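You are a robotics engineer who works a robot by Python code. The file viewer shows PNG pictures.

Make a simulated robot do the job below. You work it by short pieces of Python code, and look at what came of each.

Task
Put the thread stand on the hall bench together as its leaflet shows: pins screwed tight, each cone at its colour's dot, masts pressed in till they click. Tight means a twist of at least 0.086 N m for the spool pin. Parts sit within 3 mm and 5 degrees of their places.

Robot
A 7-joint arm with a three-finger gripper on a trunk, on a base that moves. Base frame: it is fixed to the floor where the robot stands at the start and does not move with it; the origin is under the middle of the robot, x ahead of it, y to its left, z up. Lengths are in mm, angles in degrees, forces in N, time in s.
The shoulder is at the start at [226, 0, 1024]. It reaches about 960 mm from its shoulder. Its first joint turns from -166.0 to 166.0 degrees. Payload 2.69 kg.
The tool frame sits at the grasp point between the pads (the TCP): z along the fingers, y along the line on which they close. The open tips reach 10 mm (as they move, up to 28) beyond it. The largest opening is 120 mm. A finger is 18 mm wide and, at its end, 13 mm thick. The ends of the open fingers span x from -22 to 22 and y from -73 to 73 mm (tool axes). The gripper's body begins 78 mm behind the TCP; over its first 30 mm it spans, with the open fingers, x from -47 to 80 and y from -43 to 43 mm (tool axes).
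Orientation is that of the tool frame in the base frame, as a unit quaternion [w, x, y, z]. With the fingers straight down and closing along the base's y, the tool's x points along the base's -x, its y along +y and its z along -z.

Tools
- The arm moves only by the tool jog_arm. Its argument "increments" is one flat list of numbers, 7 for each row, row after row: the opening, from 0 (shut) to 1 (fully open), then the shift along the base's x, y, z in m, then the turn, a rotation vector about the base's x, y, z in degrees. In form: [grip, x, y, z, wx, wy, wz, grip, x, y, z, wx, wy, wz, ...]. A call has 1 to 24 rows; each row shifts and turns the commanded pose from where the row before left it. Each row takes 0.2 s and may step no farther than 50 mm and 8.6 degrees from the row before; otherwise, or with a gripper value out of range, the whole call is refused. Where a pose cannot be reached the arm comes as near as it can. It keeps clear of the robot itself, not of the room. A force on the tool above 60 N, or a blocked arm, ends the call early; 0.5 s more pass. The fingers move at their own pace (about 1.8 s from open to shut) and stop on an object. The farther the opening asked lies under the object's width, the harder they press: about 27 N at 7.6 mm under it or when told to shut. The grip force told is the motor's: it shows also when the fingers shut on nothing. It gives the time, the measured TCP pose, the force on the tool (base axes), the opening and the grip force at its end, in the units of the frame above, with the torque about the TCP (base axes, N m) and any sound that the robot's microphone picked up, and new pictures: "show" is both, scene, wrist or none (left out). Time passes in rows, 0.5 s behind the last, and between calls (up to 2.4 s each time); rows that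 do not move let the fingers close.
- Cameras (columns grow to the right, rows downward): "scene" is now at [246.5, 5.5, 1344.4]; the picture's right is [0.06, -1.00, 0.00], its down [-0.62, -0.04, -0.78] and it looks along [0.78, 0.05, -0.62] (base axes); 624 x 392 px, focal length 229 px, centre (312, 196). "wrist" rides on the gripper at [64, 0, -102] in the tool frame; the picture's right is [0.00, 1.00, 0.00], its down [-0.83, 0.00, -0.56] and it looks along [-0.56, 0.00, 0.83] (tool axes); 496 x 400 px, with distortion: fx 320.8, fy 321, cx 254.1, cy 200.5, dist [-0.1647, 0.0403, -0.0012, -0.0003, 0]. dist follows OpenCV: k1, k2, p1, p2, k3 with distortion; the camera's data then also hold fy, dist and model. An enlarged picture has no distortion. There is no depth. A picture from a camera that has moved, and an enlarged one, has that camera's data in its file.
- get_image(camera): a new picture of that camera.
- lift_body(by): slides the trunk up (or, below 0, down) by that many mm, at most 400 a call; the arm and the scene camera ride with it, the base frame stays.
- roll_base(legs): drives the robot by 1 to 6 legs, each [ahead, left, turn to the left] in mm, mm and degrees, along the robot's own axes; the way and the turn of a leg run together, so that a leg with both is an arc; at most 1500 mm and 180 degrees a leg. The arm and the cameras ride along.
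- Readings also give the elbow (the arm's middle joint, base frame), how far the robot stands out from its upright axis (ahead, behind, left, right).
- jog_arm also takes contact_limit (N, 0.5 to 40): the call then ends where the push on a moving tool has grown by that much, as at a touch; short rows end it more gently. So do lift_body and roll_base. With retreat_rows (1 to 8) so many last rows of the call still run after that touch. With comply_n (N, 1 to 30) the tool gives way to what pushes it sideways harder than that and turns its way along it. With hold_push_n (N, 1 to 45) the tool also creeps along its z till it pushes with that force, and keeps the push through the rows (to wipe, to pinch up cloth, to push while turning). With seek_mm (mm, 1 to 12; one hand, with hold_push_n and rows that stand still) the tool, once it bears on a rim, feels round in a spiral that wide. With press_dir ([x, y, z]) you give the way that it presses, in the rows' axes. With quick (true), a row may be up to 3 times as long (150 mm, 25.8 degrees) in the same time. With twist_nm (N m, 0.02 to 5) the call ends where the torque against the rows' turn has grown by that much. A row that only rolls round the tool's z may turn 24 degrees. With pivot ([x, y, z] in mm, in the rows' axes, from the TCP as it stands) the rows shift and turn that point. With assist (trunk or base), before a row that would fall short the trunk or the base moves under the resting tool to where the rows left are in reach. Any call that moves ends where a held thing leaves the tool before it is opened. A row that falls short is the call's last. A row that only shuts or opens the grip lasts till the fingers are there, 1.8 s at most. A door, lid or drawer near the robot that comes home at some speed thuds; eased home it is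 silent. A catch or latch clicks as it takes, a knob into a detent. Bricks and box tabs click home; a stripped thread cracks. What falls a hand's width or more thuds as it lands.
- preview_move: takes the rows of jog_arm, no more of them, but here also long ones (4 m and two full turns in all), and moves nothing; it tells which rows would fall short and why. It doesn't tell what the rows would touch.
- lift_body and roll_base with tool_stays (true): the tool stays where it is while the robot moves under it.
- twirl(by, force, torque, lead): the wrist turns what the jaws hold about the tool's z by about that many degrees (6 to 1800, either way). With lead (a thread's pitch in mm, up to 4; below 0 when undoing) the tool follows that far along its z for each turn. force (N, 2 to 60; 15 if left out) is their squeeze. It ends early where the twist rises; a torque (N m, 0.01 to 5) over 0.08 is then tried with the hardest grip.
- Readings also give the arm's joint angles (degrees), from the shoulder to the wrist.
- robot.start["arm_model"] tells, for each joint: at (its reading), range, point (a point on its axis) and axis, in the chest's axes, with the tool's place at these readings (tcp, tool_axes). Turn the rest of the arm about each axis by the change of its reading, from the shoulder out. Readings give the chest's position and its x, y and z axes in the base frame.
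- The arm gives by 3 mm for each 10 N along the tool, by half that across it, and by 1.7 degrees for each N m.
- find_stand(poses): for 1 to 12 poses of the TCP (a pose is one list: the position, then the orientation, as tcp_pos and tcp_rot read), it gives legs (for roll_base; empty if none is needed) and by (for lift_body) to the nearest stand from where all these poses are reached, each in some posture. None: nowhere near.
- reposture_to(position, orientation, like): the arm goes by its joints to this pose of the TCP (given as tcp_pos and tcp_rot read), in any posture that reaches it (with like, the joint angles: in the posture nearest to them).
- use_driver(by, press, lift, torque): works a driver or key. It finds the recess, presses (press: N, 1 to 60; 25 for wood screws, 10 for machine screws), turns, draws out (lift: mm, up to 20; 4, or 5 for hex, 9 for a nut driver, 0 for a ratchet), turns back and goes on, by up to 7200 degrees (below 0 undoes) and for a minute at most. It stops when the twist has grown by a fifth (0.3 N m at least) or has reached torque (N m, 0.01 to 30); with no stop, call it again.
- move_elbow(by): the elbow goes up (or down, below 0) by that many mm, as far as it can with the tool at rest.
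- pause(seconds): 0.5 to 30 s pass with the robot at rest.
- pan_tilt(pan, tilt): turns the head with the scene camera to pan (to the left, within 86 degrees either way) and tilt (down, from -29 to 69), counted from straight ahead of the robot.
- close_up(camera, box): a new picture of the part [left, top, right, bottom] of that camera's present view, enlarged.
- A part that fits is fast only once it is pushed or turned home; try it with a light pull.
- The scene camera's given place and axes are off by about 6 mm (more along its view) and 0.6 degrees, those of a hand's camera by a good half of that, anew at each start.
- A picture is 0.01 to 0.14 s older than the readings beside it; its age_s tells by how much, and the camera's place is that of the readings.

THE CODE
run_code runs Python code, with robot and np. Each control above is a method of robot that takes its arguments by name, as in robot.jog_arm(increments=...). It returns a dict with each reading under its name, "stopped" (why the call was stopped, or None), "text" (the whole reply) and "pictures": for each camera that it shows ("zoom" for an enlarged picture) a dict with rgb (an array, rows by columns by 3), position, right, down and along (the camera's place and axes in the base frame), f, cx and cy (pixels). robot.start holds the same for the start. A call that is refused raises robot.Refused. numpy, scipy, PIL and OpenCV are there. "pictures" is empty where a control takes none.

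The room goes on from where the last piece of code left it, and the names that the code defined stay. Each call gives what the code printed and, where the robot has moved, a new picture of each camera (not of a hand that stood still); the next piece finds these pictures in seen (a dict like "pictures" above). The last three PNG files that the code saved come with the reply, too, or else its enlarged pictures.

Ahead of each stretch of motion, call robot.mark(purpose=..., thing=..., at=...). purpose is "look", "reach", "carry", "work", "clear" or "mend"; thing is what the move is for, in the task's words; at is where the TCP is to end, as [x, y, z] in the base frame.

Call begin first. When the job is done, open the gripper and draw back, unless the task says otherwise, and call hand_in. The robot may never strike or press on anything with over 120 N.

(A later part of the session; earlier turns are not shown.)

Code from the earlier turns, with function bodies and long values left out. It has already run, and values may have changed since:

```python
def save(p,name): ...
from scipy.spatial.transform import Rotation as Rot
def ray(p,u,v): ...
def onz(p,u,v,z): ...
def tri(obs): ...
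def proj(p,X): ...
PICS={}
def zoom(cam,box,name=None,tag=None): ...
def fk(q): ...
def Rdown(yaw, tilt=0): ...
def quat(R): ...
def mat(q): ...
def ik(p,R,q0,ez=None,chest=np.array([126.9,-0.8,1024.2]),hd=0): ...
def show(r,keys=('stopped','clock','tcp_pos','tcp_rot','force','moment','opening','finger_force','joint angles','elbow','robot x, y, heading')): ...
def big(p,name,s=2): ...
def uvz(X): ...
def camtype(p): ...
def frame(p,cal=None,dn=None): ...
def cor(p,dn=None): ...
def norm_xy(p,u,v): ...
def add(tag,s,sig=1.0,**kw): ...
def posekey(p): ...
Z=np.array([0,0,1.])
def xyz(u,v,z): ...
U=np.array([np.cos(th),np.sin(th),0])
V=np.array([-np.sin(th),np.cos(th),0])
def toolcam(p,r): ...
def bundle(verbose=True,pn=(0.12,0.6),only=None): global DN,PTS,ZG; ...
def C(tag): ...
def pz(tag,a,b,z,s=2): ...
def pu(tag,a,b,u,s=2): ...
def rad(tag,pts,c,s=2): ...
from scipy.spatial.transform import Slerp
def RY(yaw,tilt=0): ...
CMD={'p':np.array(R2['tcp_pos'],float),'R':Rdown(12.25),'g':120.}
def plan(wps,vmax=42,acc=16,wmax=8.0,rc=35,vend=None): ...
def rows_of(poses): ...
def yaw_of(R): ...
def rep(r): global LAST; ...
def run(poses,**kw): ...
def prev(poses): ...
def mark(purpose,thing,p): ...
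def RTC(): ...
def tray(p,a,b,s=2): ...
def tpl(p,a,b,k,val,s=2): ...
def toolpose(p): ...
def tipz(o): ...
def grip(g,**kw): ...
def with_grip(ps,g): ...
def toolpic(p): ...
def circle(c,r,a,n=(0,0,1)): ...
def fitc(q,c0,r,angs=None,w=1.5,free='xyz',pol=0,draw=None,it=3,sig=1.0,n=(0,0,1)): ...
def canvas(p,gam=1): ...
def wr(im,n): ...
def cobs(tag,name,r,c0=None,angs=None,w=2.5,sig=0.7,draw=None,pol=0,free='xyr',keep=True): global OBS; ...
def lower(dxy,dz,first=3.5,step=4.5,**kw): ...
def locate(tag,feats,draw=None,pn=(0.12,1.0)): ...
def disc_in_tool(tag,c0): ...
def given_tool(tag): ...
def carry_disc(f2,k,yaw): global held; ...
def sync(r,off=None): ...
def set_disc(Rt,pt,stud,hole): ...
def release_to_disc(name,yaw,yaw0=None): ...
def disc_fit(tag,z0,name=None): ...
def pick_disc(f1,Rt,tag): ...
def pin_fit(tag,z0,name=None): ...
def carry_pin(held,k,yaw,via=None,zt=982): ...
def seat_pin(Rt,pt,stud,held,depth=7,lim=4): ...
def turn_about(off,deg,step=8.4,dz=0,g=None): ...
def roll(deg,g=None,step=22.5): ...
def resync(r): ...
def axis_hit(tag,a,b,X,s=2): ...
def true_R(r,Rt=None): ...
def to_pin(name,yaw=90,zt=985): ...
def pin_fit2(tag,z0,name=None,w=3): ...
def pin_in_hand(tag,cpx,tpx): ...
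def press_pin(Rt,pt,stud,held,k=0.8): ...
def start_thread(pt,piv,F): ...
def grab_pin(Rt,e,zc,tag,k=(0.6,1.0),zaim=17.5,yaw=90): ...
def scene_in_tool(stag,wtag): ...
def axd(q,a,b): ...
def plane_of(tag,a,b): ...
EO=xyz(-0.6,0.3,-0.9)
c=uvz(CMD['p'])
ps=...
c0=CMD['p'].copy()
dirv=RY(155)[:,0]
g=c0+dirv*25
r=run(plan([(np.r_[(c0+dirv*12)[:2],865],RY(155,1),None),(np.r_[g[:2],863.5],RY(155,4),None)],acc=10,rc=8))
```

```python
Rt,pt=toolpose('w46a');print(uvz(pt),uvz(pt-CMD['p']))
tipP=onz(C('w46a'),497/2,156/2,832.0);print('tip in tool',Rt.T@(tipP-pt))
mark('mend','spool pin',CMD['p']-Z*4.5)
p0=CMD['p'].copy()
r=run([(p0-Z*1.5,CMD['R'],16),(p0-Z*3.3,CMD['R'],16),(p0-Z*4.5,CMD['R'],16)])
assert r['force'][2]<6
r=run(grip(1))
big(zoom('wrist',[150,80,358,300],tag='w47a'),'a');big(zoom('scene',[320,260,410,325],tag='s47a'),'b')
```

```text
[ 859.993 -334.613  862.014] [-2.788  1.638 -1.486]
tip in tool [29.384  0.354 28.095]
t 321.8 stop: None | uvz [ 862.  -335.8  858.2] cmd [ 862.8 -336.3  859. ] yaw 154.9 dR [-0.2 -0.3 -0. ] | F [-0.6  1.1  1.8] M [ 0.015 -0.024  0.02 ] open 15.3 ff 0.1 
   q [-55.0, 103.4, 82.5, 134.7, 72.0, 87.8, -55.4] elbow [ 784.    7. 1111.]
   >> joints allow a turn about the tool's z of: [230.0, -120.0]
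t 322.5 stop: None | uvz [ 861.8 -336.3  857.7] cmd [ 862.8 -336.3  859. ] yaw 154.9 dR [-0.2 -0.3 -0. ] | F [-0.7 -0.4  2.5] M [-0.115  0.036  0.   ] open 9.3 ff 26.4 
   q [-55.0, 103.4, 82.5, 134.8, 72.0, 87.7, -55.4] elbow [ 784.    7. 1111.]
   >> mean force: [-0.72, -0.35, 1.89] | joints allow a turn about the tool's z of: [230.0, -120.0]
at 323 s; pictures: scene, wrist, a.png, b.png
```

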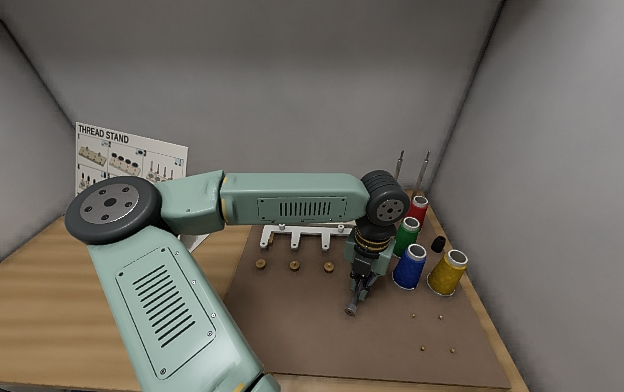

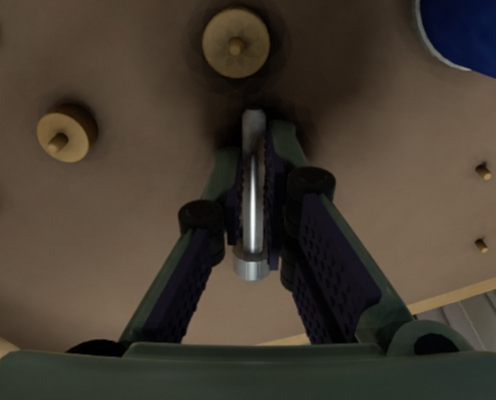

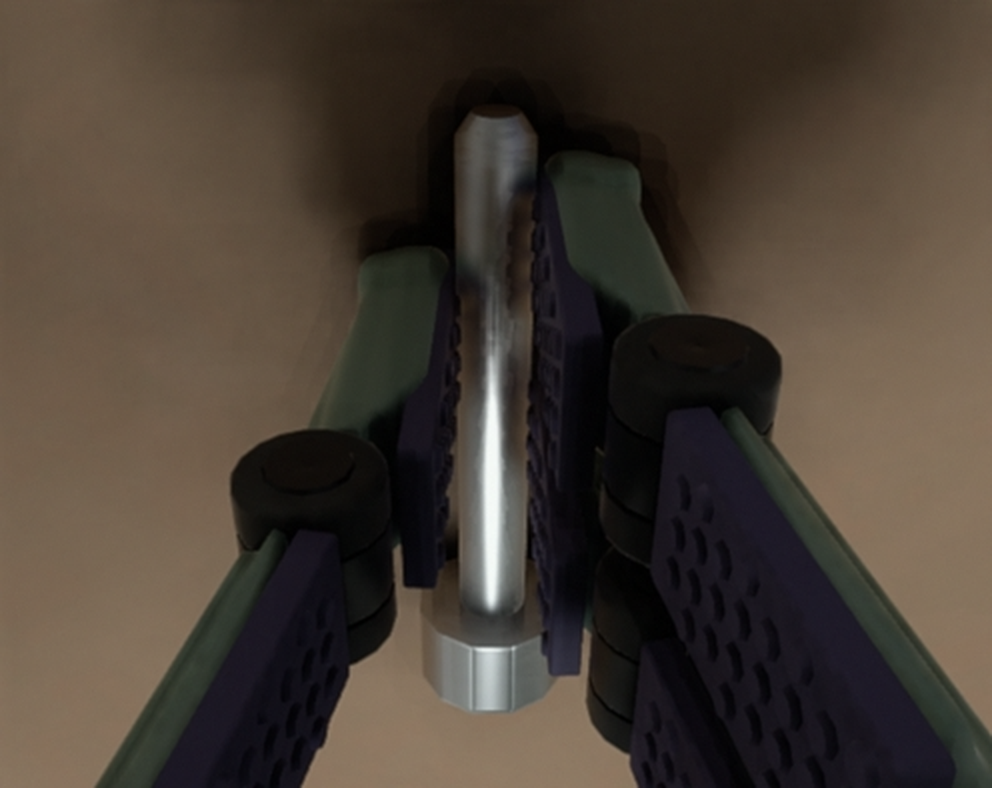

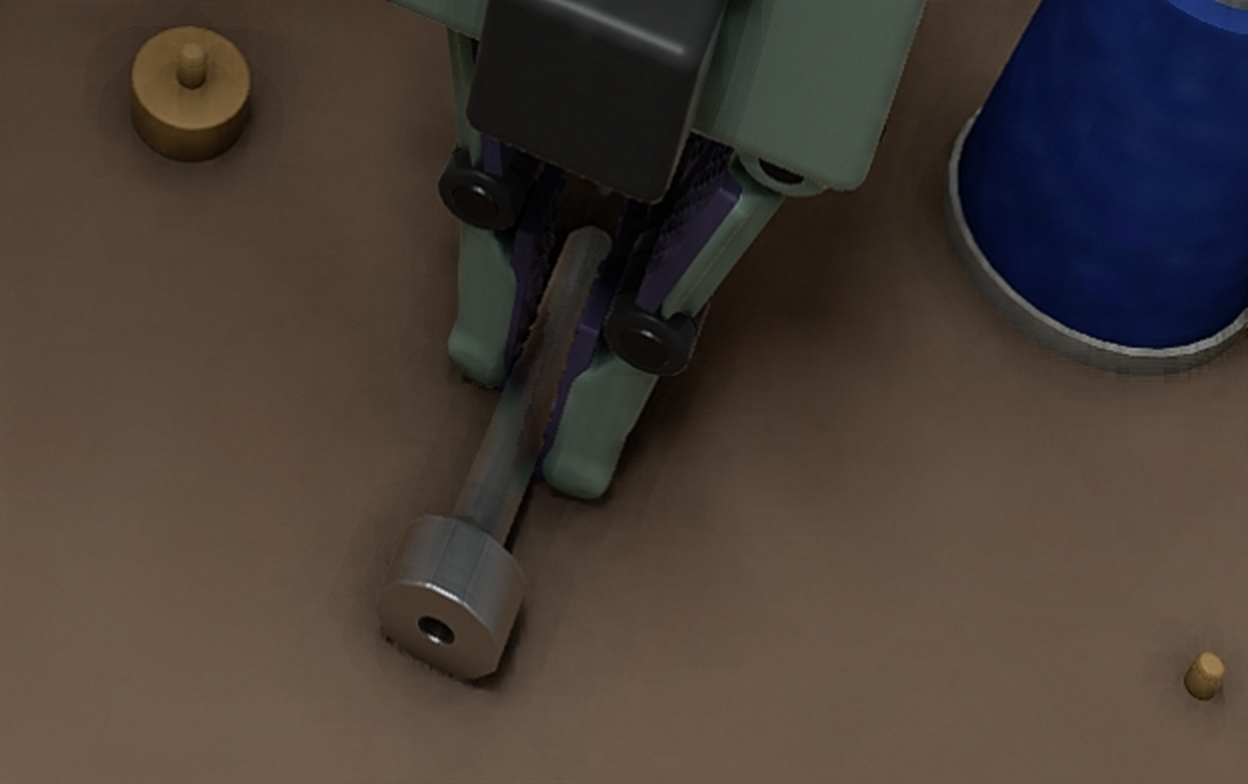

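```python
def stud_goal(Rg,held,gap): return PTS['st4']+Z*gap-Rg@held
heldH=np.array([-61.0,0.0,22.6]);Rg=RY(155,-90)
tgt=stud_goal(Rg,heldH,7);print(uvz(tgt),uvz(Rg[:,2]),uvz(Rg[:,0]))
c=uvz(CMD['p']);gu=uvz(tgt-EO)
ps=plan([(xyz(c[0]+3,c[1],915),RY(155,-3),None),(xyz(1000,-345,968),RY(155,-55),None),(xyz(gu[0]-6,gu[1]+3,955),RY(155,-88),None),(xyz(*gu),Rg,None)],rc=[22,50,18],acc=9,vmax=30,wmax=7)
prev(ps)
q=np.array(LAST['joint angles']);ch=np.array(LAST['chest position'])
for p,R,g in ps:
    q,e,P=ik(p,R,q,chest=ch,hd=12.25)
    print(uvz(p).round(0),'pin bottom',uvz(p+R@heldH).round(0),'wrist',uvz(P[5]).round(0),'elbow',uvz(P[3]).round(0),q.round(0))
```

```text
[1095.406 -386.79   925.341] [ 0.906 -0.423 -0.   ] [ 0. -0.  1.]
preview: 19 rows; every row is in reach
[ 863. -336.  864.] pin bottom [ 807. -310.  845.] wrist [ 876. -342. 1099.] elbow [ 783.    7. 1114.] [-55. 104.  82. 135.  72.  88. -55.]
[ 864. -336.  877.] pin bottom [ 808. -310.  857.] wrist [ 870. -339. 1113.] elbow [ 777.   10. 1119.] [-56. 104.  79. 135.  71.  88. -55.]
[ 865. -336.  899.] pin bottom [ 810. -311.  875.] wrist [ 862. -335. 1134.] elbow [ 769.   15. 1126.] [-58. 105.  75. 136.  70.  89. -55.]
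[ 874. -337.  917.] pin bottom [ 821. -312.  888.] wrist [ 852. -327. 1151.] elbow [ 758.   22. 1129.] [-60. 105.  71. 136.  71.  88. -55.]
[ 890. -338.  925.] pin bottom [ 841. -315.  889.] wrist [ 844. -317. 1155.] elbow [ 748.   31. 1124.] [-62. 104.  70. 138.  75.  85. -55.]
[ 907. -339.  931.] pin bottom [ 862. -318.  890.] wrist [ 838. -307. 1154.] elbow [ 738.   39. 1117.] [-64. 103.  69. 139.  81.  82. -55.]
[ 924. -340.  938.] pin bottom [ 884. -321.  891.] wrist [ 832. -297. 1150.] elbow [ 730.   48. 1108.] [-66. 102.  68. 140.  87.  79. -55.]
[ 942. -341.  945.] pin bottom [ 906. -325.  893.] wrist [ 827. -288. 1144.] elbow [ 722.   55. 1096.] [-67. 100.  68. 142.  93.  76. -55.]
[ 959. -342.  952.] pin bottom [ 929. -328.  896.] wrist [ 824. -280. 1135.] elbow [ 715.   61. 1082.] [-69.  98.  69. 143. 100.  73. -56.]
[ 976. -344.  958.] pin bottom [ 952. -332.  899.] wrist [ 823. -272. 1123.] elbow [ 710.   66. 1065.] [-70.  95.  70. 144. 108.  70. -56.]
[ 994. -346.  963.] pin bottom [ 976. -338.  901.] wrist [ 825. -268. 1107.] elbow [ 709.   69. 1044.] [-70.  92.  73. 145. 117.  67. -58.]
[1011. -351.  965.] pin bottom [1000. -346.  901.] wrist [ 828. -266. 1086.] elbow [ 710.   69. 1017.] [-70.  88.  76. 145. 128.  64. -59.]
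[1029. -358.  964.] pin bottom [1025. -356.  899.] wrist [ 835. -267. 1061.] elbow [714.  65. 984.] [-69.  83.  80. 145. 139.  61. -60.]
[1047. -366.  961.] pin bottom [1050. -367.  896.] wrist [ 844. -271. 1032.] elbow [717.  57. 946.] [-68.  77.  84. 144. 151.  58. -60.]
[1066. -373.  959.] pin bottom [1075. -378.  894.] wrist [ 856. -276. 1003.] elbow [718.  44. 906.] [-68.  71.  87. 141. 163.  54. -60.]
[1083. -381.  956.] pin bottom [1099. -389.  893.] wrist [ 871. -282.  974.] elbow [691. -57. 754.] [-64.  41.  79. 138. 164.  54. -30.]
[1092. -385.  944.] pin bottom [1111. -394.  883.] wrist [ 879. -286.  949.] elbow [ 668. -114.  711.] [-62.  29.  76. 136. 164.  50. -18.]
[1095. -387.  931.] pin bottom [1115. -396.  870.] wrist [ 882. -287.  933.] elbow [ 655. -129.  699.] [-64.  25.  77. 135. 164.  47. -14.]
[1096. -387.  926.] pin bottom [1116. -397.  865.] wrist [ 883. -288.  926.] elbow [ 650. -134.  696.] [-65.  24.  78. 134. 164.  46. -12.]
at 323 s; pictures: scene, wrist
```

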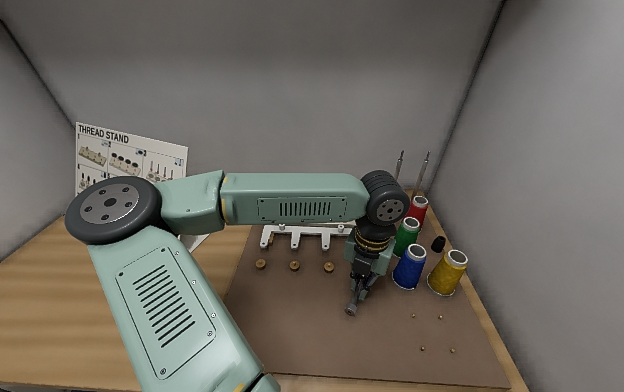

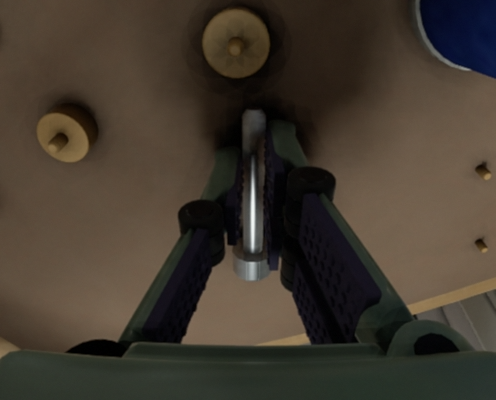

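```python
def sim(ps,held=np.zeros(3),q=None,ez=None,every=1):
    q=np.array(LAST['joint angles']) if q is None else q;ch=np.array(LAST['chest position'])
    for i,(p,R,g) in enumerate(ps):
        q,e,P=ik(p,R,q,chest=ch,hd=LAST['robot x, y, heading'][2],ez=ez)
        if i%every==0 or i==len(ps)-1: print(i,uvz(p).round(0),'part',uvz(p+R@held).round(0),'wrist',uvz(P[5]).round(0),'elbow',uvz(P[3]).round(0),q.round(0),round(e,1))
    return q
ps=plan([(xyz(c[0]+3,c[1],915),RY(150,0),None),(xyz(900,-320,965),RY(95,-40),None),(xyz(930,-350,975),RY(90,-80),None),(xyz(1010,-365,970),RY(125,-86),None),(xyz(gu[0]-6,gu[1]+3,955),RY(155,-88),None),(xyz(*gu),Rg,None)],rc=[22,50,40,40,18],acc=9,vmax=30,wmax=7.5)
prev(ps);sim(ps,heldH,every=2)
print()
for ez in (1000,1050,1100,1150,1200):
    q,e,P=ik(xyz(*gu),Rg,np.array([-50,110,130,130,-140,55,130.]),ez=ez,chest=ch,hd=12.25);print(ez,q.round(0),round(e,1),uvz(P[3]).round(0))
```

```text
preview: 29 rows; every row is in reach
0 [ 863. -336.  865.] part [ 807. -309.  846.] wrist [ 876. -343. 1100.] elbow [ 784.    7. 1114.] [-55. 104.  81. 134.  71.  88. -55.] 0.0
2 [ 865. -336.  903.] part [ 812. -306.  881.] wrist [ 868. -338. 1138.] elbow [ 774.   11. 1126.] [-57. 105.  75. 134.  68.  90. -51.] 0.0
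4 [ 872. -333.  924.] part [ 826. -298.  894.] wrist [ 858. -306. 1157.] elbow [ 752.   35. 1101.] [-61. 101.  69. 136.  69.  90. -38.] 0.0
6 [ 880. -330.  935.] part [ 845. -290.  897.] wrist [ 855. -267. 1161.] elbow [ 731.   57. 1058.] [-66.  93.  65. 137.  71.  88. -23.] 0.0
8 [ 887. -326.  946.] part [ 864. -287.  900.] wrist [ 860. -228. 1159.] elbow [ 713.   68. 1011.] [-69.  85.  62. 136.  70.  87.  -6.] 0.0
10 [ 895. -323.  957.] part [ 884. -286.  904.] wrist [ 873. -192. 1152.] elbow [704.  67. 964.] [-70.  78.  60. 133.  68.  87.  11.] 0.0
12 [ 904. -325.  966.] part [ 902. -298.  907.] wrist [ 892. -159. 1133.] elbow [699.  57. 917.] [-70.  70.  59. 130.  65.  86.  24.] 0.0
14 [ 915. -335.  970.] part [ 914. -323.  906.] wrist [ 907. -132. 1089.] elbow [686.  36. 856.] [-71.  60.  59. 128.  63.  82.  31.] 0.0
16 [ 927. -346.  973.] part [ 926. -351.  909.] wrist [ 924. -119. 1036.] elbow [677.   1. 801.] [-71.  49.  60. 125.  61.  78.  38.] 0.0
18 [ 951. -354.  974.] part [ 954. -367.  910.] wrist [ 913. -124. 1008.] elbow [661. -21. 770.] [-73.  43.  62. 127.  67.  71.  37.] 0.0
20 [ 985. -360.  972.] part [ 992. -375.  909.] wrist [ 889. -147.  996.] elbow [647. -37. 750.] [-75.  39.  65. 132.  84.  61.  28.] 0.0
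22 [1021. -368.  968.] part [1032. -382.  905.] wrist [ 873. -185.  983.] elbow [645. -67. 728.] [-73.  33.  68. 137. 108.  55.  14.] 0.0
24 [1060. -377.  961.] part [1076. -388.  899.] wrist [ 870. -238.  972.] elbow [ 658. -114.  707.] [-65.  27.  67. 138. 138.  54.   0.] 0.0
26 [1091. -385.  946.] part [1111. -394.  885.] wrist [ 878. -286.  952.] elbow [ 662. -156.  692.] [-55.  21.  66. 136. 161.  53.  -8.] 0.0
28 [1096. -387.  926.] part [1116. -397.  865.] wrist [ 883. -288.  926.] elbow [ 642. -174.  682.] [-59.  17.  69. 134. 161.  48.  -3.] 0.0

1000 [ -37.  124.  147.  117. -121.   63.  172.] 122.8 [ 818.  -85. 1199.]
1050 [ -37.  124.  147.  117. -121.   63.  172.] 122.8 [ 818.  -85. 1199.]
1100 [ -37.  124.  147.  117. -121.   63.  172.] 122.8 [ 818.  -85. 1199.]
1150 [ -37.  124.  147.  117. -121.   63.  172.] 122.8 [ 818.  -85. 1199.]
1200 [ -37.  124.  147.  117. -121.   63.  172.] 122.8 [ 818.  -85. 1199.]
at 323 s; pictures: scene, wrist
```

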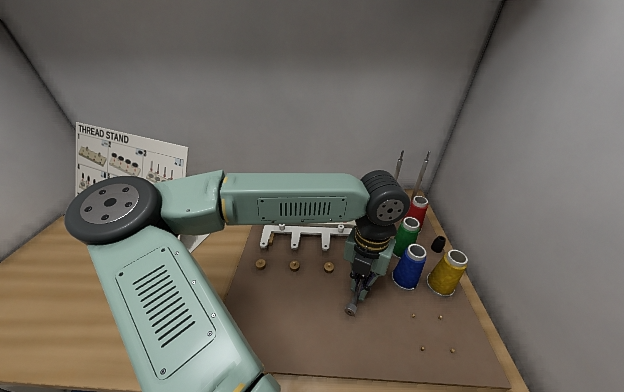

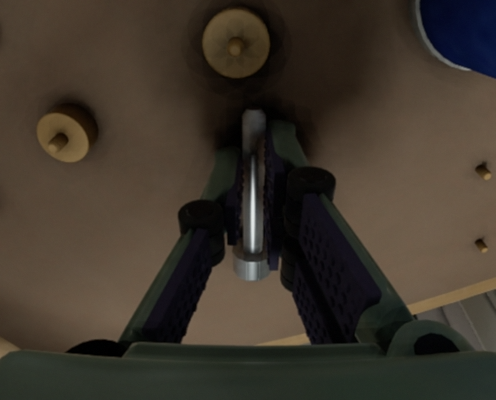

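```python
rng=np.random.default_rng(0)
def sols(p,R,ez,n=30):
    out=[]
    for i in range(n):
        q0_=np.r_[rng.uniform(-100,0),rng.uniform(80,120),rng.uniform(60,140),rng.uniform(80,140),rng.uniform(-160,160),rng.uniform(-100,100),rng.uniform(-170,170)]
        q,e,P=ik(p,R,q0_,ez=ez,chest=ch,hd=12.25)
        if e<0.5 and abs(P[3][2]-ez)<5 and q[2]>0 and not any(np.abs(q-o[0]).max()<8 for o in out): out.append((q,P))
    return out
for ez in (1020,1120):
    for q,P in sols(xyz(*gu),Rg,ez): print('stud',ez,q.round(0),uvz(P[3]).round(0))
for hdg,pos in ((-90,(830,-230)),(-70,(850,-230)),(-110,(800,-230))):
  for ez in (1020,1100):
    for q,P in sols(xyz(*pos,900),RY(180+hdg,-90),ez,16): print('mat',hdg,ez,q.round(0),uvz(P[3]).round(0),uvz(P[5]).round(0))
```

```text
stud 1020 [ -61.   91.  108.  134. -157.   52. -108.] [ 761.   40. 1020.]
stud 1020 [-61.  91. 108. 134.  23. -52.  72.] [ 761.   40. 1020.]
stud 1120 [-54. 108. 117. 134.  27. -59.  52.] [ 786.    2. 1120.]
stud 1120 [ -54.  108.  117.  134. -153.   59. -128.] [ 786.    2. 1120.]
mat -90 1020 [-104.   92.  111.  124.    3.   69.  110.] [ 503.  102. 1020.] [830.   5. 900.]
mat -90 1100 [-97. 105. 120. 124. -10.  70. 126.] [ 543.   97. 1100.] [830.   5. 900.]
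mat -70 1020 [-113.   92.  113.  133.   -1.   50.  114.] [ 442.   88. 1020.] [770.  -9. 900.]
mat -70 1100 [-106.  105.  121.  133.  -19.   53.  133.] [ 485.   91. 1100.] [770.  -9. 900.]
mat -70 1100 [-106.  105.  121.  133.  161.  -53.  -47.] [ 485.   91. 1100.] [769.  -9. 900.]
mat -110 1020 [-95.  92. 110. 119.   7.  85. 109.] [ 559.  106. 1020.] [881.  -9. 900.]
mat -110 1100 [-88. 105. 120. 119.  -4.  84. 124.] [ 597.   94. 1100.] [881.  -9. 900.]
at 323 s; pictures: none, as the robot has not moved
```

```python
def boxpts(x,y,z,st=8):
    g=[np.linspace(a,b,max(2,int(abs(b-a)/st)+1)) for a,b in (x,y,z)]
    P=np.stack(np.meshgrid(*g,indexing='ij'),-1);m=np.zeros(P.shape[:3],bool);m[[0,-1]]=1;m[:,[0,-1]]=1;m[:,:,[0,-1]]=1;return P[m]
def cylpts(r,z0,z1,st=10): return np.array([[r*np.cos(a),r*np.sin(a),z] for z in np.linspace(z0,z1,int(abs(z1-z0)/st)+2) for a in np.linspace(0,2*np.pi,16,endpoint=False)])
def hand(o):
    h=o/2;tz=tipz(o)+2;P=[]
    for s,xs in((1,(-22,22)),(-1,(-9,9))):
        P.append(boxpts(xs,(s*h,s*(h+14)),(tz-42,tz),6));xk=(xs[0]-2.5,xs[1]+2.5)
        P.append(boxpts(xk,(s*(h+3),s*(h+23)),(tz-54,tz-36),6))
        for t in np.linspace(0,1,7): P.append(boxpts(xs,(s*((h+6)*(1-t)+18*t),s*((h+22)*(1-t)+38*t)),((tz-50)*(1-t)-80*t,)*2,8))
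    P+=[boxpts((-26,26),(-43,43),(-134,-80)),boxpts((-47,-26),(-20,20),(-130,-88)),boxpts((52,86),(-15,15),(-130,-92)),boxpts((26,60),(-8,8),(-150,-115)),cylpts(33,-134,-175),cylpts(42,-175,-200)]
    return np.vstack(P)
def cyl(u,v,r0,r1,z0,z1): return (u,v,r0,r1,z0,z1)
OB={}
def setob():
    for n in('cB','cG','cR','cY'): a=uvz(PTS[n]);OB[n]=cyl(a[0],a[1],29,19,827,936.3)
    for n in('hA','hB','hC','hD'): a=uvz(PTS[n]);OB[n]=cyl(a[0],a[1],14,12,827,870)
    for n in('st1','st2','st3'): a=uvz(PTS[n]);OB[n]=cyl(a[0],a[1],5,5,844,939)
    OB['mL']=cyl(1147,-456.8,6,6,827,1038);OB['mR']=cyl(1147,-526.6,6,6,827,1038);OB['mLh']=cyl(1147,-456.8,14,14,827,859);OB['mRh']=cyl(1147,-526.6,14,14,827,859)
    for n in('sockL','sockR'): a=uvz(PTS[n]);OB[n]=cyl(a[0],a[1],11.5,11.5,844,867.7)
    for n in('bossL','bossR'): a=uvz(PTS[n]);OB[n]=cyl(a[0],a[1],8,8,844,867)
    for i,v in enumerate((-97,-182,-267.5,-352.3)): OB['peg%d'%i]=cyl(915.5,v,11,4,827,848.3)
setob()
BOX={'mat':((699,1215),(-576,-35),827.5),'bar':((958,1036),(-353,-83),849.8),'plate':((1060,1188),(-437,-110),844),'bench':((663,1280),(-610,590),817.5)}
def clear(Pw,skip=()):
    Q=np.stack([Pw@U,Pw@V,Pw[:,2]],1);out={}
    for n,(u,v,r0,r1,z0,z1) in OB.items():
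        if n in skip: continue
        r=r0+(r1-r0)*np.clip((Q[:,2]-z0)/(z1-z0),0,1);dr=np.hypot(Q[:,0]-u,Q[:,1]-v)-r;dz=Q[:,2]-z1
        out[n]=np.min(np.where((dr<0)&(dz<0),np.maximum(dr,dz),np.hypot(np.maximum(dr,0),np.maximum(dz,0))))
    for n,(a,b,z) in BOX.items():
        if n in skip: continue
        du=np.maximum(np.maximum(a[0]-Q[:,0],Q[:,0]-a[1]),0);dv=np.maximum(np.maximum(b[0]-Q[:,1],Q[:,1]-b[1]),0);dz=Q[:,2]-z
        out[n]=np.min(np.where((du==0)&(dv==0),dz,np.sqrt(du**2+dv**2+np.maximum(dz,0)**2)))
    out['wall']=np.min(Q[:,1]+642);out['back']=np.min(1285-Q[:,0]);return out
def armclear(P):
    o={}
    for a,b,r_ in((P[1],P[3],68),(P[3],P[5],56)):
        for k,v in clear(np.linspace(a,b,20)).items(): o[k]=min(o.get(k,1e9),v-r_)
    return o
def worst(d,n=3): return ' '.join('%s:%.0f'%(k,v) for k,v in sorted(d.items(),key=lambda kv:kv[1])[:n])
def check(ps,part=None,skip=(),q=None,show=False):
    q=np.array(LAST['joint angles']) if q is None else q;ch=np.array(LAST['chest position']);H={};A={};Pt={}
    full=[];pp,RR=CMD['p'],CMD['R']
    for p,R,g in ps:
        full+=[((pp+p)/2,Slerp([0,1],Rot.from_matrix([RR,R]))(0.5).as_matrix(),g),(p,R,g)];pp,RR=p,R
    emin=1e9;emax=0
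    for p,R,g in full:
        q,e,P=ik(p,R,q,chest=ch,hd=LAST['robot x, y, heading'][2]);emin=min(emin,P[3][2]);emax=max(emax,e)
        for D_,d in((H,clear(p+hand(max(g,LAST['opening'] if part is not None else 0))@R.T,skip)),(A,armclear(P))):
            for k,v in d.items(): D_[k]=min(D_.get(k,1e9),v)
        if part is not None:
            for k,v in clear(p+part@R.T,skip).items(): Pt[k]=min(Pt.get(k,1e9),v)
    print('  hand',worst(H,4),'| part',worst(Pt),'| arm',worst(A,2),'| elbow min %.0f err %.1f'%(emin,emax),'q',q.round(0));return q
def fkw(q):
    Rc=Rot.from_euler('z',LAST['robot x, y, heading'][2],degrees=True).as_matrix();ch=np.array(LAST['chest position']);t,R,P=fk(q);return Rc@t+ch,Rc@R,(Rc@P.T).T+ch
pinH=np.vstack([cylpts(11.3,0,14,7),cylpts(5,14,90)])[:,[2,1,0]]+heldH
def jpath(qa,qb,part,o=10,n=12,verbose=True):
    pa,pb=fkw(qa)[0],fkw(qb)[0];m=1e9
    for t in np.linspace(0,1,n+1):
        p,R,P=fkw(qa+(qb-qa)*t);s=np.clip((p-pa)@(pb-pa)/((pb-pa)@(pb-pa)),0,1)
        d=clear(p+np.vstack([hand(o)]+([part] if part is not None else []))@R.T);a=armclear(P);m=min(m,min(d.values()),min(a.values()))
        if verbose: print('  %.2f'%t,uvz(p).round(0),'dev %.0f'%np.linalg.norm(p-pa-s*(pb-pa)),'z',uvz(R[:,2]).round(2),'x',uvz(R[:,0]).round(2),worst(d,2),'| arm',worst(a,1))
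    return m
pA=xyz(900,-270,960);RA=RY(155,0);qa,e,P=ik(pA,RA,np.array(LAST['joint angles']),chest=ch,hd=12.25);print(qa,e,uvz(P[3]))
pB=xyz(1060,-320,1010);qb,e,P=ik(pB,Rg,np.array([-61,100,100,134,23,-52,72.]),ez=1120,chest=ch,hd=12.25);print(qb,e,uvz(P[3]))
jpath(qa,qb,pinH)
```

```text
[-65.387 105.2    67.689 126.263  64.39   98.072 -41.226] 2.8323500748313714e-05 [ 728.122   41.388 1129.761]
[-77.219 106.538  98.388 142.802  17.172 -42.637  62.655] 3.06596172075886e-05 [ 666.174   73.148 1119.999]
  0.00 [ 900. -270.  960.] dev 0 z [-0.  0. -1.] x [ 0.91 -0.42  0.  ] peg2:83 bar:88 | arm bench:165
  0.08 [ 896. -310.  947.] dev 43 z [-0.02 -0.18 -0.98] x [ 0.84 -0.54  0.08] peg2:73 peg3:75 | arm bench:165
  0.17 [ 892. -349.  942.] dev 82 z [-0.03 -0.36 -0.93] x [ 0.77 -0.6   0.21] cB:41 peg3:62 | arm bench:165
  0.25 [ 892. -385.  945.] dev 115 z [-0.03 -0.53 -0.85] x [ 0.71 -0.61  0.36] cB:4 cG:60 | arm bench:165
  0.33 [ 896. -415.  953.] dev 141 z [ 0.   -0.67 -0.74] x [ 0.65 -0.56  0.51] cB:-4 cG:45 | arm bench:165
  0.42 [ 906. -438.  966.] dev 159 z [ 0.06 -0.79 -0.62] x [ 0.59 -0.47  0.66] cB:-9 cG:34 | arm bench:165
  0.50 [ 921. -452.  982.] dev 168 z [ 0.14 -0.86 -0.48] x [ 0.53 -0.35  0.78] cB:-14 cG:30 | arm bench:165
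  0.58 [ 943. -456.  997.] dev 165 z [ 0.25 -0.9  -0.35] x [ 0.45 -0.21  0.87] cB:5 cG:25 | arm bench:165
  0.67 [ 968. -449. 1010.] dev 152 z [ 0.39 -0.89 -0.23] x [ 0.36 -0.09  0.93] cG:7 cB:35 | arm bench:165
  0.75 [ 995. -432. 1018.] dev 128 z [ 0.53 -0.84 -0.14] x [0.26 0.01 0.97] cG:18 cR:65 | arm peg2:153
  0.83 [1021. -404. 1022.] dev 93 z [ 0.67 -0.74 -0.06] x [0.16 0.06 0.99] cG:39 cR:65 | arm peg2:142
  0.92 [1044. -366. 1019.] dev 50 z [ 0.8  -0.6  -0.02] x [0.06 0.06 1.  ] st3:75 cG:83 | arm peg2:132
  1.00 [1060. -319. 1010.] dev 0 z [ 0.91 -0.42 -0.  ] x [-0. -0.  1.] st3:24 st2:87 | arm peg1:122
at 323 s; pictures: none, as the robot has not moved
```

```python
pA=xyz(885,-215,975);RA=RY(160,0);qa,e,P=ik(pA,RA,np.array(LAST['joint angles']),chest=ch,hd=12.25);print(qa,e,uvz(P[3]))
pB=xyz(1085,-300,1035);qb,e,P=ik(pB,Rg,np.array([-61,100,100,134,23,-52,72.]),ez=1150,chest=ch,hd=12.25);print(qb,e,uvz(P[3]))
print(jpath(qa,qb,pinH))
ps1=plan([(xyz(c[0]+2,c[1],910),RY(155,2),None),(pA,RA,None)],rc=25,acc=9,vmax=32);check(ps1[2:],pinH);prev(ps1)
sv=dict(CMD);CMD.update(p=pB,R=Rg)
ps2=plan([(xyz(gu[0]-3,gu[1]+3,1015),None,None),(xyz(*gu),None,None)],rc=30,acc=9,vmax=28);check(ps2,pinH,q=qb);sim(ps2,heldH,q=qb,every=2)
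CMD.update(sv)
```

```text
[-74.462 103.345  63.665 127.061  63.008 101.857 -39.087] 3.6166496490136336e-05 [ 678.782   68.293 1120.771]
[-78.676 111.339  96.047 137.954  17.97  -36.84   55.941] 4.364093733498742e-05 [ 655.912   66.206 1149.998]
  0.00 [ 885. -215.  975.] dev 0 z [-0.  0. -1.] x [ 0.94 -0.34  0.  ] peg1:100 peg2:102 | arm bench:165
  0.08 [ 889. -258.  964.] dev 41 z [ 0.01 -0.17 -0.98] x [ 0.88 -0.46  0.09] peg2:86 mat:97 | arm bench:165
  0.17 [ 893. -299.  959.] dev 79 z [ 0.01 -0.34 -0.94] x [ 0.82 -0.53  0.21] peg2:81 mat:87 | arm bench:165
  0.25 [ 900. -337.  961.] dev 111 z [ 0.03 -0.5  -0.86] x [ 0.76 -0.55  0.35] cB:55 peg3:80 | arm bench:165
  0.33 [ 909. -369.  969.] dev 135 z [ 0.07 -0.64 -0.77] x [ 0.7  -0.52  0.5 ] cB:35 cG:62 | arm bench:165
  0.42 [ 923. -394.  981.] dev 152 z [ 0.13 -0.75 -0.65] x [ 0.63 -0.44  0.63] cB:24 cG:47 | arm bench:165
  0.50 [ 941. -410.  995.] dev 159 z [ 0.21 -0.82 -0.53] x [ 0.56 -0.34  0.75] cB:11 cG:38 | arm bench:165
  0.58 [ 963. -418. 1009.] dev 156 z [ 0.31 -0.86 -0.4 ] x [ 0.48 -0.22  0.85] cG:24 cB:26 | arm bench:165
  0.67 [ 989. -414. 1022.] dev 143 z [ 0.43 -0.85 -0.29] x [ 0.39 -0.11  0.91] cG:21 cB:59 | arm bench:165
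  0.75 [1017. -400. 1032.] dev 120 z [ 0.56 -0.81 -0.19] x [ 0.29 -0.02  0.96] cG:41 cR:80 | arm bench:165
  0.83 [1043. -376. 1038.] dev 87 z [ 0.69 -0.72 -0.1 ] x [0.18 0.03 0.98] cG:76 cR:92 | arm peg1:161
  0.92 [1067. -342. 1039.] dev 46 z [ 0.81 -0.59 -0.04] x [0.08 0.04 1.  ] st3:54 mL:101 | arm peg1:148
  1.00 [1085. -299. 1035.] dev 0 z [ 0.91 -0.42 -0.  ] x [-0. -0.  1.] st3:35 st2:70 | arm peg1:136
11.474243894544337
  hand mat:20 bench:30 peg3:31 cB:49 | part mat:19 peg3:23 bench:29 | arm cB:141 bench:164 | elbow min 1119 err 0.0 q [-75. 104.  64. 127.  63. 101. -39.]
preview: 10 rows; every row is in reach
  hand hA:19 bossR:24 bar:29 st3:41 | part plate:21 st3:29 mat:38 | arm peg2:29 mat:43 | elbow min 1074 err 0.0 q [-57. 100. 113. 134.  26. -56.  61.]
0 [1085. -304. 1034.] part [1106. -314.  973.] wrist [ 872. -205. 1034.] elbow [ 661.   64. 1151.] [-78. 111.  96. 138.  18. -38.  56.] 0.0
2 [1088. -335. 1027.] part [1109. -345.  966.] wrist [ 875. -236. 1027.] elbow [ 693.   50. 1153.] [-72. 112.  98. 138.  15. -43.  58.] 0.0
4 [1093. -378. 1009.] part [1113. -387.  948.] wrist [ 879. -278. 1009.] elbow [ 741.   27. 1145.] [-63. 111. 101. 137.  13. -51.  60.] 0.0
6 [1095. -386.  963.] part [1115. -395.  902.] wrist [ 881. -286.  963.] elbow [ 765.   25. 1105.] [-59. 105. 108. 136.  20. -54.  61.] 0.0
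8 [1096. -387.  931.] part [1116. -396.  870.] wrist [ 883. -287.  931.] elbow [ 774.   25. 1077.] [-58. 101. 112. 134.  25. -55.  61.] 0.0
9 [1096. -387.  926.] part [1116. -397.  865.] wrist [ 883. -288.  926.] elbow [ 775.   25. 1073.] [-57. 100. 113. 134.  26. -56.  61.] 0.0
at 323 s; pictures: scene, wrist
```

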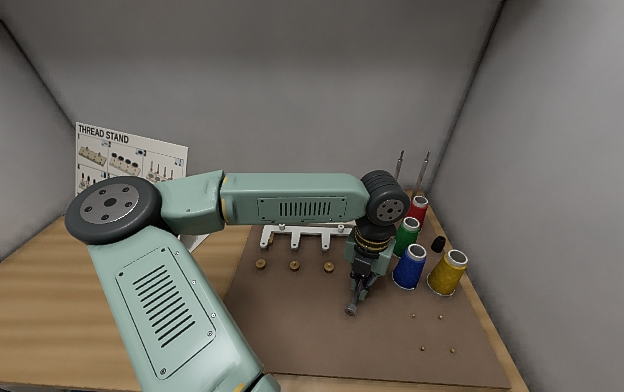

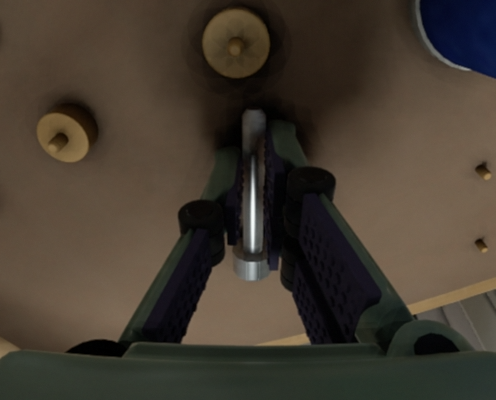

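```python
pA=xyz(885,-200,1015);pB=xyz(1085,-280,1070)
ps1=plan([(xyz(c[0]+2,c[1],905),RY(155,2),None),(pA,RA,None)],rc=25,acc=8,vmax=30);prev(ps1)
mark('mend','spool pin',pA)
r=run(ps1)
big(zoom('wrist',[150,80,358,300],tag='w48a'),'a')
qa=np.array(LAST['joint angles'])
qb,e,P=ik(pB,Rg,np.array([-70,108,96,138,18,-37,56.]),ez=1165,chest=ch,hd=12.25);print(qb,e,uvz(P[3]))
print(jpath(qa,qb,pinH))
```

```text
preview: 11 rows; every row is in reach
t 325.1 stop: None | uvz [ 884.1 -199.8 1014. ] cmd [ 885. -200. 1015.] yaw 159.9 dR [ 0.1 -0.4 -0.1] | F [-0.4  0.6  0.4] M [-0.014 -0.017  0.01 ] open 9.3 ff 26.3 
   q [-78.0, 108.5, 60.7, 123.1, 58.1, 102.2, -34.1] elbow [ 657.   64. 1152.]
   >> joints allow a turn about the tool's z of: [210.0, -20.0]
[-83.752 113.342  90.171 136.672  14.423 -30.615  55.295] 2.6112440691622012e-05 [ 626.471   68.01  1165.   ]
  0.00 [ 885. -199. 1014.] dev 0 z [ 0.01 -0.   -1.  ] x [ 0.94 -0.34  0.01] peg1:138 peg2:144 | arm bench:165
  0.08 [ 893. -239. 1002.] dev 38 z [ 0.03 -0.17 -0.99] x [ 0.89 -0.45  0.1 ] peg2:128 peg1:129 | arm bench:165
  0.17 [ 901. -277.  997.] dev 72 z [ 0.05 -0.33 -0.94] x [ 0.83 -0.52  0.22] peg2:115 mat:123 | arm bench:165
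  0.25 [ 910. -312.  998.] dev 101 z [ 0.08 -0.48 -0.87] x [ 0.76 -0.53  0.37] cB:94 peg2:108 | arm bench:165
  0.33 [ 921. -342. 1004.] dev 124 z [ 0.13 -0.61 -0.78] x [ 0.7  -0.5   0.51] cB:78 cG:95 | arm bench:165
  0.42 [ 936. -366. 1014.] dev 138 z [ 0.19 -0.72 -0.67] x [ 0.63 -0.44  0.64] cB:64 cG:85 | arm bench:165
  0.50 [ 954. -381. 1027.] dev 145 z [ 0.27 -0.79 -0.55] x [ 0.55 -0.34  0.76] cB:54 cG:71 | arm bench:165
  0.58 [ 975. -388. 1041.] dev 142 z [ 0.37 -0.83 -0.43] x [ 0.47 -0.24  0.85] cG:57 cB:67 | arm bench:165
  0.67 [ 999. -385. 1054.] dev 130 z [ 0.47 -0.82 -0.31] x [ 0.38 -0.13  0.92] cG:62 cB:94 | arm bench:165
  0.75 [1024. -372. 1064.] dev 109 z [ 0.59 -0.78 -0.21] x [ 0.27 -0.05  0.96] cG:84 mL:113 | arm bench:165
  0.83 [1048. -350. 1071.] dev 79 z [ 0.71 -0.7  -0.12] x [0.17 0.01 0.99] st3:94 mL:111 | arm bench:165
  0.92 [1069. -319. 1073.] dev 42 z [ 0.82 -0.58 -0.05] x [0.08 0.03 1.  ] st3:75 st2:115 | arm bench:165
  1.00 [1085. -279. 1070.] dev 0 z [ 0.91 -0.42  0.  ] x [-0. -0.  1.] st3:71 st2:82 | arm bench:165
54.32968884839663
at 325 s; pictures: scene, wrist, a.png
```

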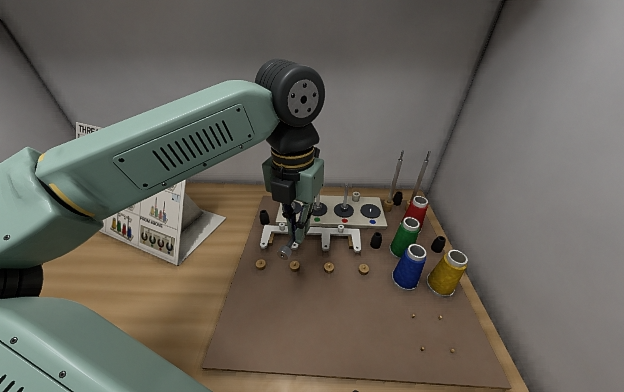

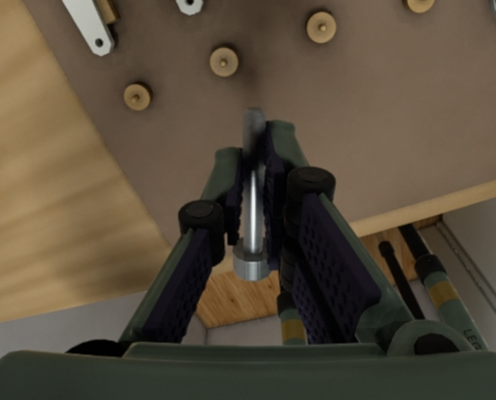

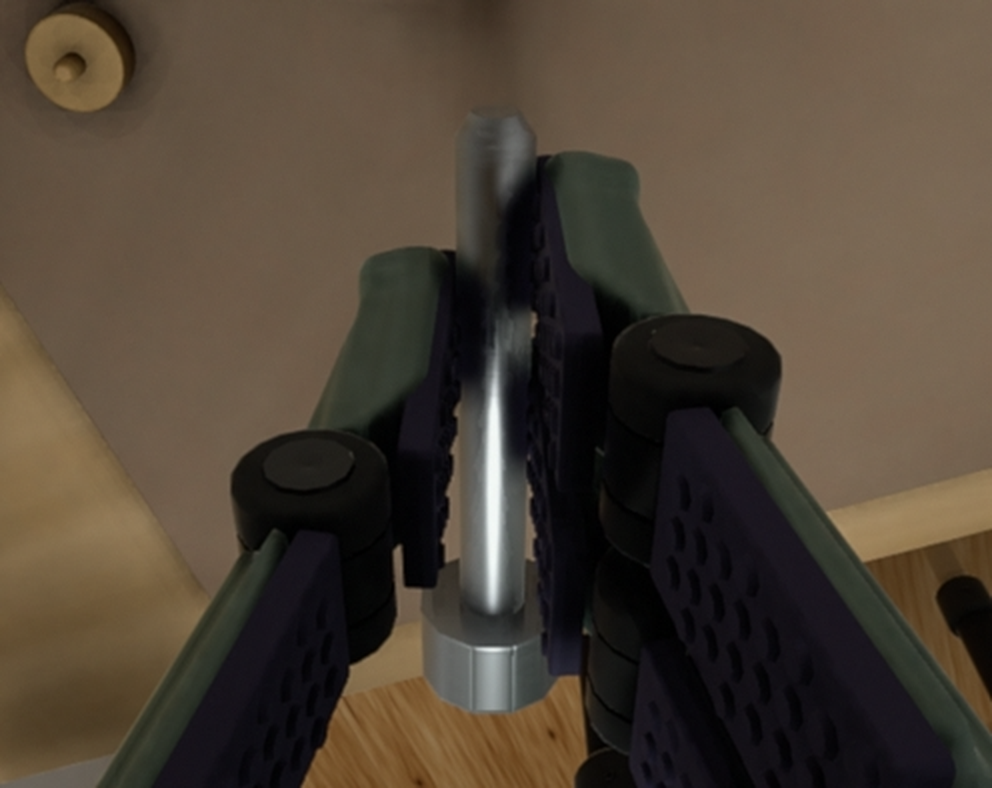

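```python
PICS['S48']=seen['scene'];zoom('scene',[255,200,345,275],tag='s48a')
mark('mend','spool pin',pB)
r=robot.reposture_to(position=[float(a) for a in pB],orientation=quat(Rg),like=[float(a) for a in qb])
CMD.update(p=pB.copy(),R=Rg.copy());rep(r)
big(zoom('wrist',[150,80,358,300],tag='w49a'),'a');big(zoom('scene',[270,100,400,200],tag='s49a'),'b')
ps2=plan([(xyz(gu[0]-4,gu[1]+4,1025),None,None),(xyz(*gu),None,None)],rc=35,acc=9,vmax=28);check(ps2,pinH);prev(ps2)
```

```text
Traceback (most recent call last):
  File "code83", line 3, in <module>
    r=robot.reposture_to(position=[float(a) for a in pB],orientation=quat(Rg),like=[float(a) for a in qb])
Refused: it found no way there; nothing moved
at 325 s; pictures: scene, wrist, 259_zoom.png
```

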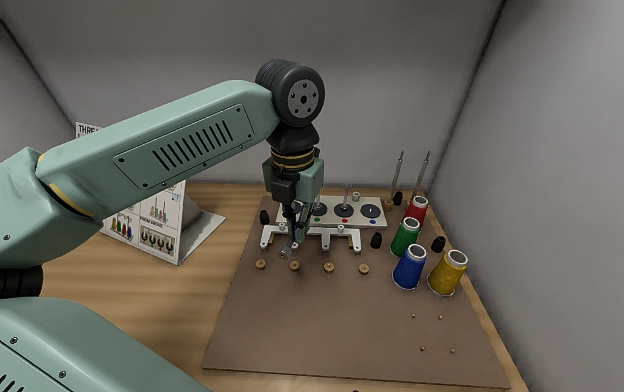

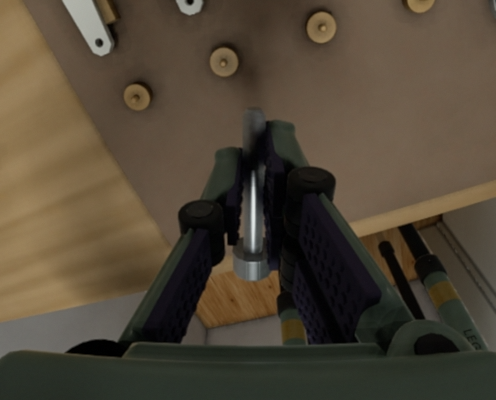

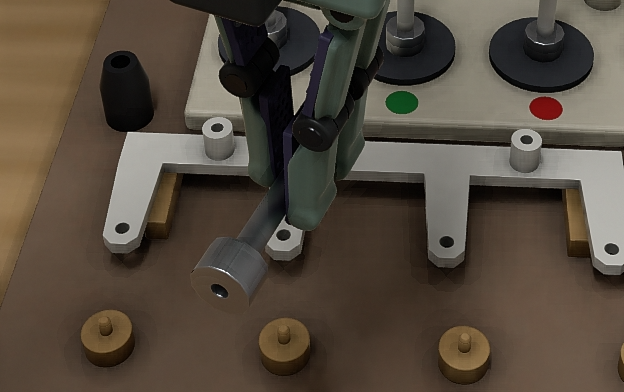

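```python
done=False
for pB,ez in [(xyz(1085,-330,1070),1140),(xyz(1100,-330,1075),1100),(xyz(1085,-370,1075),1150),(xyz(1120,-320,1080),1150)]:
    qb,e,P=ik(pB,Rg,np.array([-70,108,96,138,18,-37,56.]),ez=ez,chest=ch,hd=12.25);m=jpath(qa,qb,pinH,verbose=False);print(uvz(pB),qb.round(0),round(e,1),'clear',round(m))
    if m<30 or e>0.5: continue
    try:
        mark('mend','spool pin',pB)
        r=robot.reposture_to(position=[float(a) for a in pB],orientation=quat(Rg),like=[float(a) for a in qb]);done=True
        CMD.update(p=pB.copy(),R=Rg.copy());rep(r);break
    except robot.Refused as ex: print('  refused',ex)
if done:
    big(zoom('wrist',[150,80,358,300],tag='w49a'),'a');big(zoom('scene',[280,100,410,200],tag='s49a'),'b')
```

```text
[1085. -330. 1070.] [-76. 109.  88. 138.   2. -38.  69.] 0.0 clear 42
  refused it found no way there; nothing moved
[1100. -330. 1075.] [-74. 102.  85. 135.  -5. -37.  82.] 0.0 clear 54
  refused it found no way there; nothing moved
[1085. -370. 1075.] [-69. 111.  88. 138.  -2. -45.  71.] 0.0 clear 43
  refused it found no way there; nothing moved
[1120. -320. 1080.] [-74. 111.  89. 131.   3. -34.  67.] 0.0 clear 50
  refused it found no way there; nothing moved
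at 325 s; pictures: scene, wrist
```

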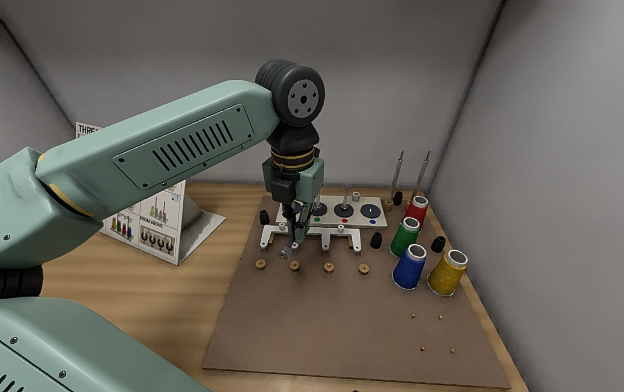

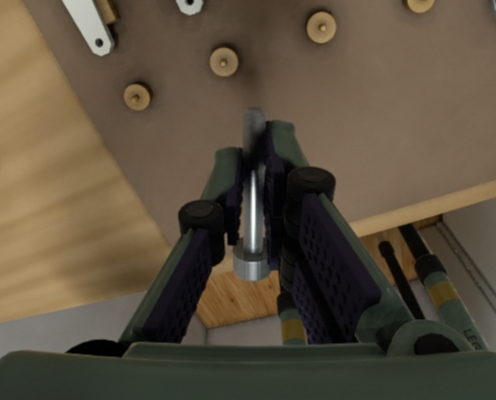

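```python
pB=xyz(1090,-320,1075)
qb,e,P=ik(pB,Rg,np.array([-70,108,96,138,18,-37,56.]),ez=1145,chest=ch,hd=12.25);print(qb,jpath(qa,qb,pinH,verbose=False))
def repo(q):
    p,R,P=fkw(q)
    try:
        r=robot.reposture_to(position=[float(a) for a in p],orientation=quat(R),like=[float(a) for a in q])
        CMD.update(p=p.copy(),R=R.copy());rep(r);return True
    except robot.Refused as ex: print('  refused',q.round(0),ex);return False
ok=False
for t in (0.85,0.6,0.35):
    q=qa+(qb-qa)*t;mark('mend','spool pin',fkw(q)[0])
    if repo(q): ok=True;print('t',t,q.round(1));break
```

```text
[-77.054 109.674  87.672 136.869   2.684 -36.022  68.094] 45.823723823741055
  refused [-77. 109.  84. 135.  11. -15.  53.] it found no way there; nothing moved
t 327.6 stop: None | uvz [ 970.4 -426.2 1071.6] cmd [ 969.7 -425.8 1072.3] yaw 157.0 dR [0.2 0.3 0.1] | F [-0.5  0.4 -0.8] M [0.024 0.015 0.02 ] open 9.3 ff 26.6 
   q [-77.4, 108.9, 76.4, 131.2, 26.6, 19.9, 25.2] elbow [ 664.   65. 1145.]
t 0.6 [-77.4 109.2  76.9 131.4  24.9  19.3  27.2]
at 328 s; pictures: scene, wrist
```

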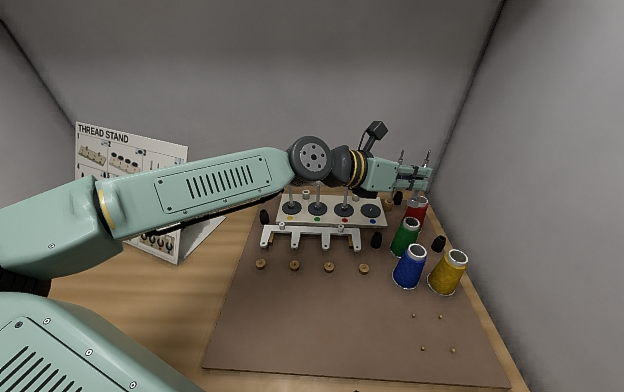

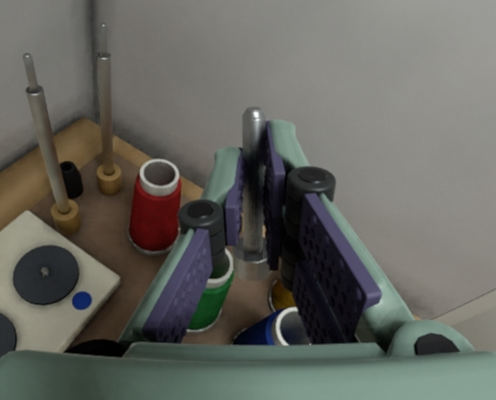

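```python
big(zoom('wrist',[0,10,260,220],tag='w50a'),'a');big(zoom('wrist',[0,140,260,350],tag='w50b'),'b')
qa=np.array(LAST['joint angles'])
pB=xyz(1088,-378,1045)
qb,e,P=ik(pB,Rg,np.array([-70,108,96,138,10,-45,60.]),ez=1145,chest=ch,hd=12.25);print(qb,jpath(qa,qb,pinH,n=8))
```

```text
0.00 [ 970. -424. 1072.] dev 0 z [ 0.34 -0.89 -0.3 ] x [ 0.38 -0.16  0.91] cG:69 cB:81 | arm bench:164
  0.12 [ 986. -433. 1079.] dev 16 z [ 0.4  -0.89 -0.22] x [ 0.33 -0.08  0.94] cG:76 cB:97 | arm bench:164
  0.25 [1002. -436. 1083.] dev 28 z [ 0.47 -0.87 -0.15] x [ 0.27 -0.02  0.96] cG:82 cR:99 | arm bench:164
  0.38 [1019. -436. 1084.] dev 36 z [ 0.55 -0.83 -0.09] x [0.21 0.04 0.98] cG:89 cR:93 | arm bench:164
  0.50 [1036. -431. 1082.] dev 39 z [ 0.63 -0.78 -0.04] x [0.15 0.07 0.99] mL:81 cR:89 | arm bench:164
  0.62 [1052. -423. 1077.] dev 36 z [ 0.71 -0.71 -0.01] x [0.1  0.09 0.99] mL:67 cR:87 | arm bench:164
  0.75 [1067. -411. 1069.] dev 29 z [ 0.78 -0.62  0.01] x [0.06 0.08 1.  ] mL:54 cR:88 | arm cB:155
  0.88 [1079. -395. 1058.] dev 17 z [ 0.85 -0.53  0.01] x [0.02 0.05 1.  ] mL:51 cR:94 | arm cB:142
  1.00 [1089. -376. 1044.] dev 0 z [ 0.91 -0.42  0.  ] x [-0. -0.  1.] mL:59 st3:71 | arm cB:130
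[-65.645 110.247  93.535 138.042   4.825 -48.004  66.539] 51.349230754915204
at 328 s; pictures: a.png, b.png
```

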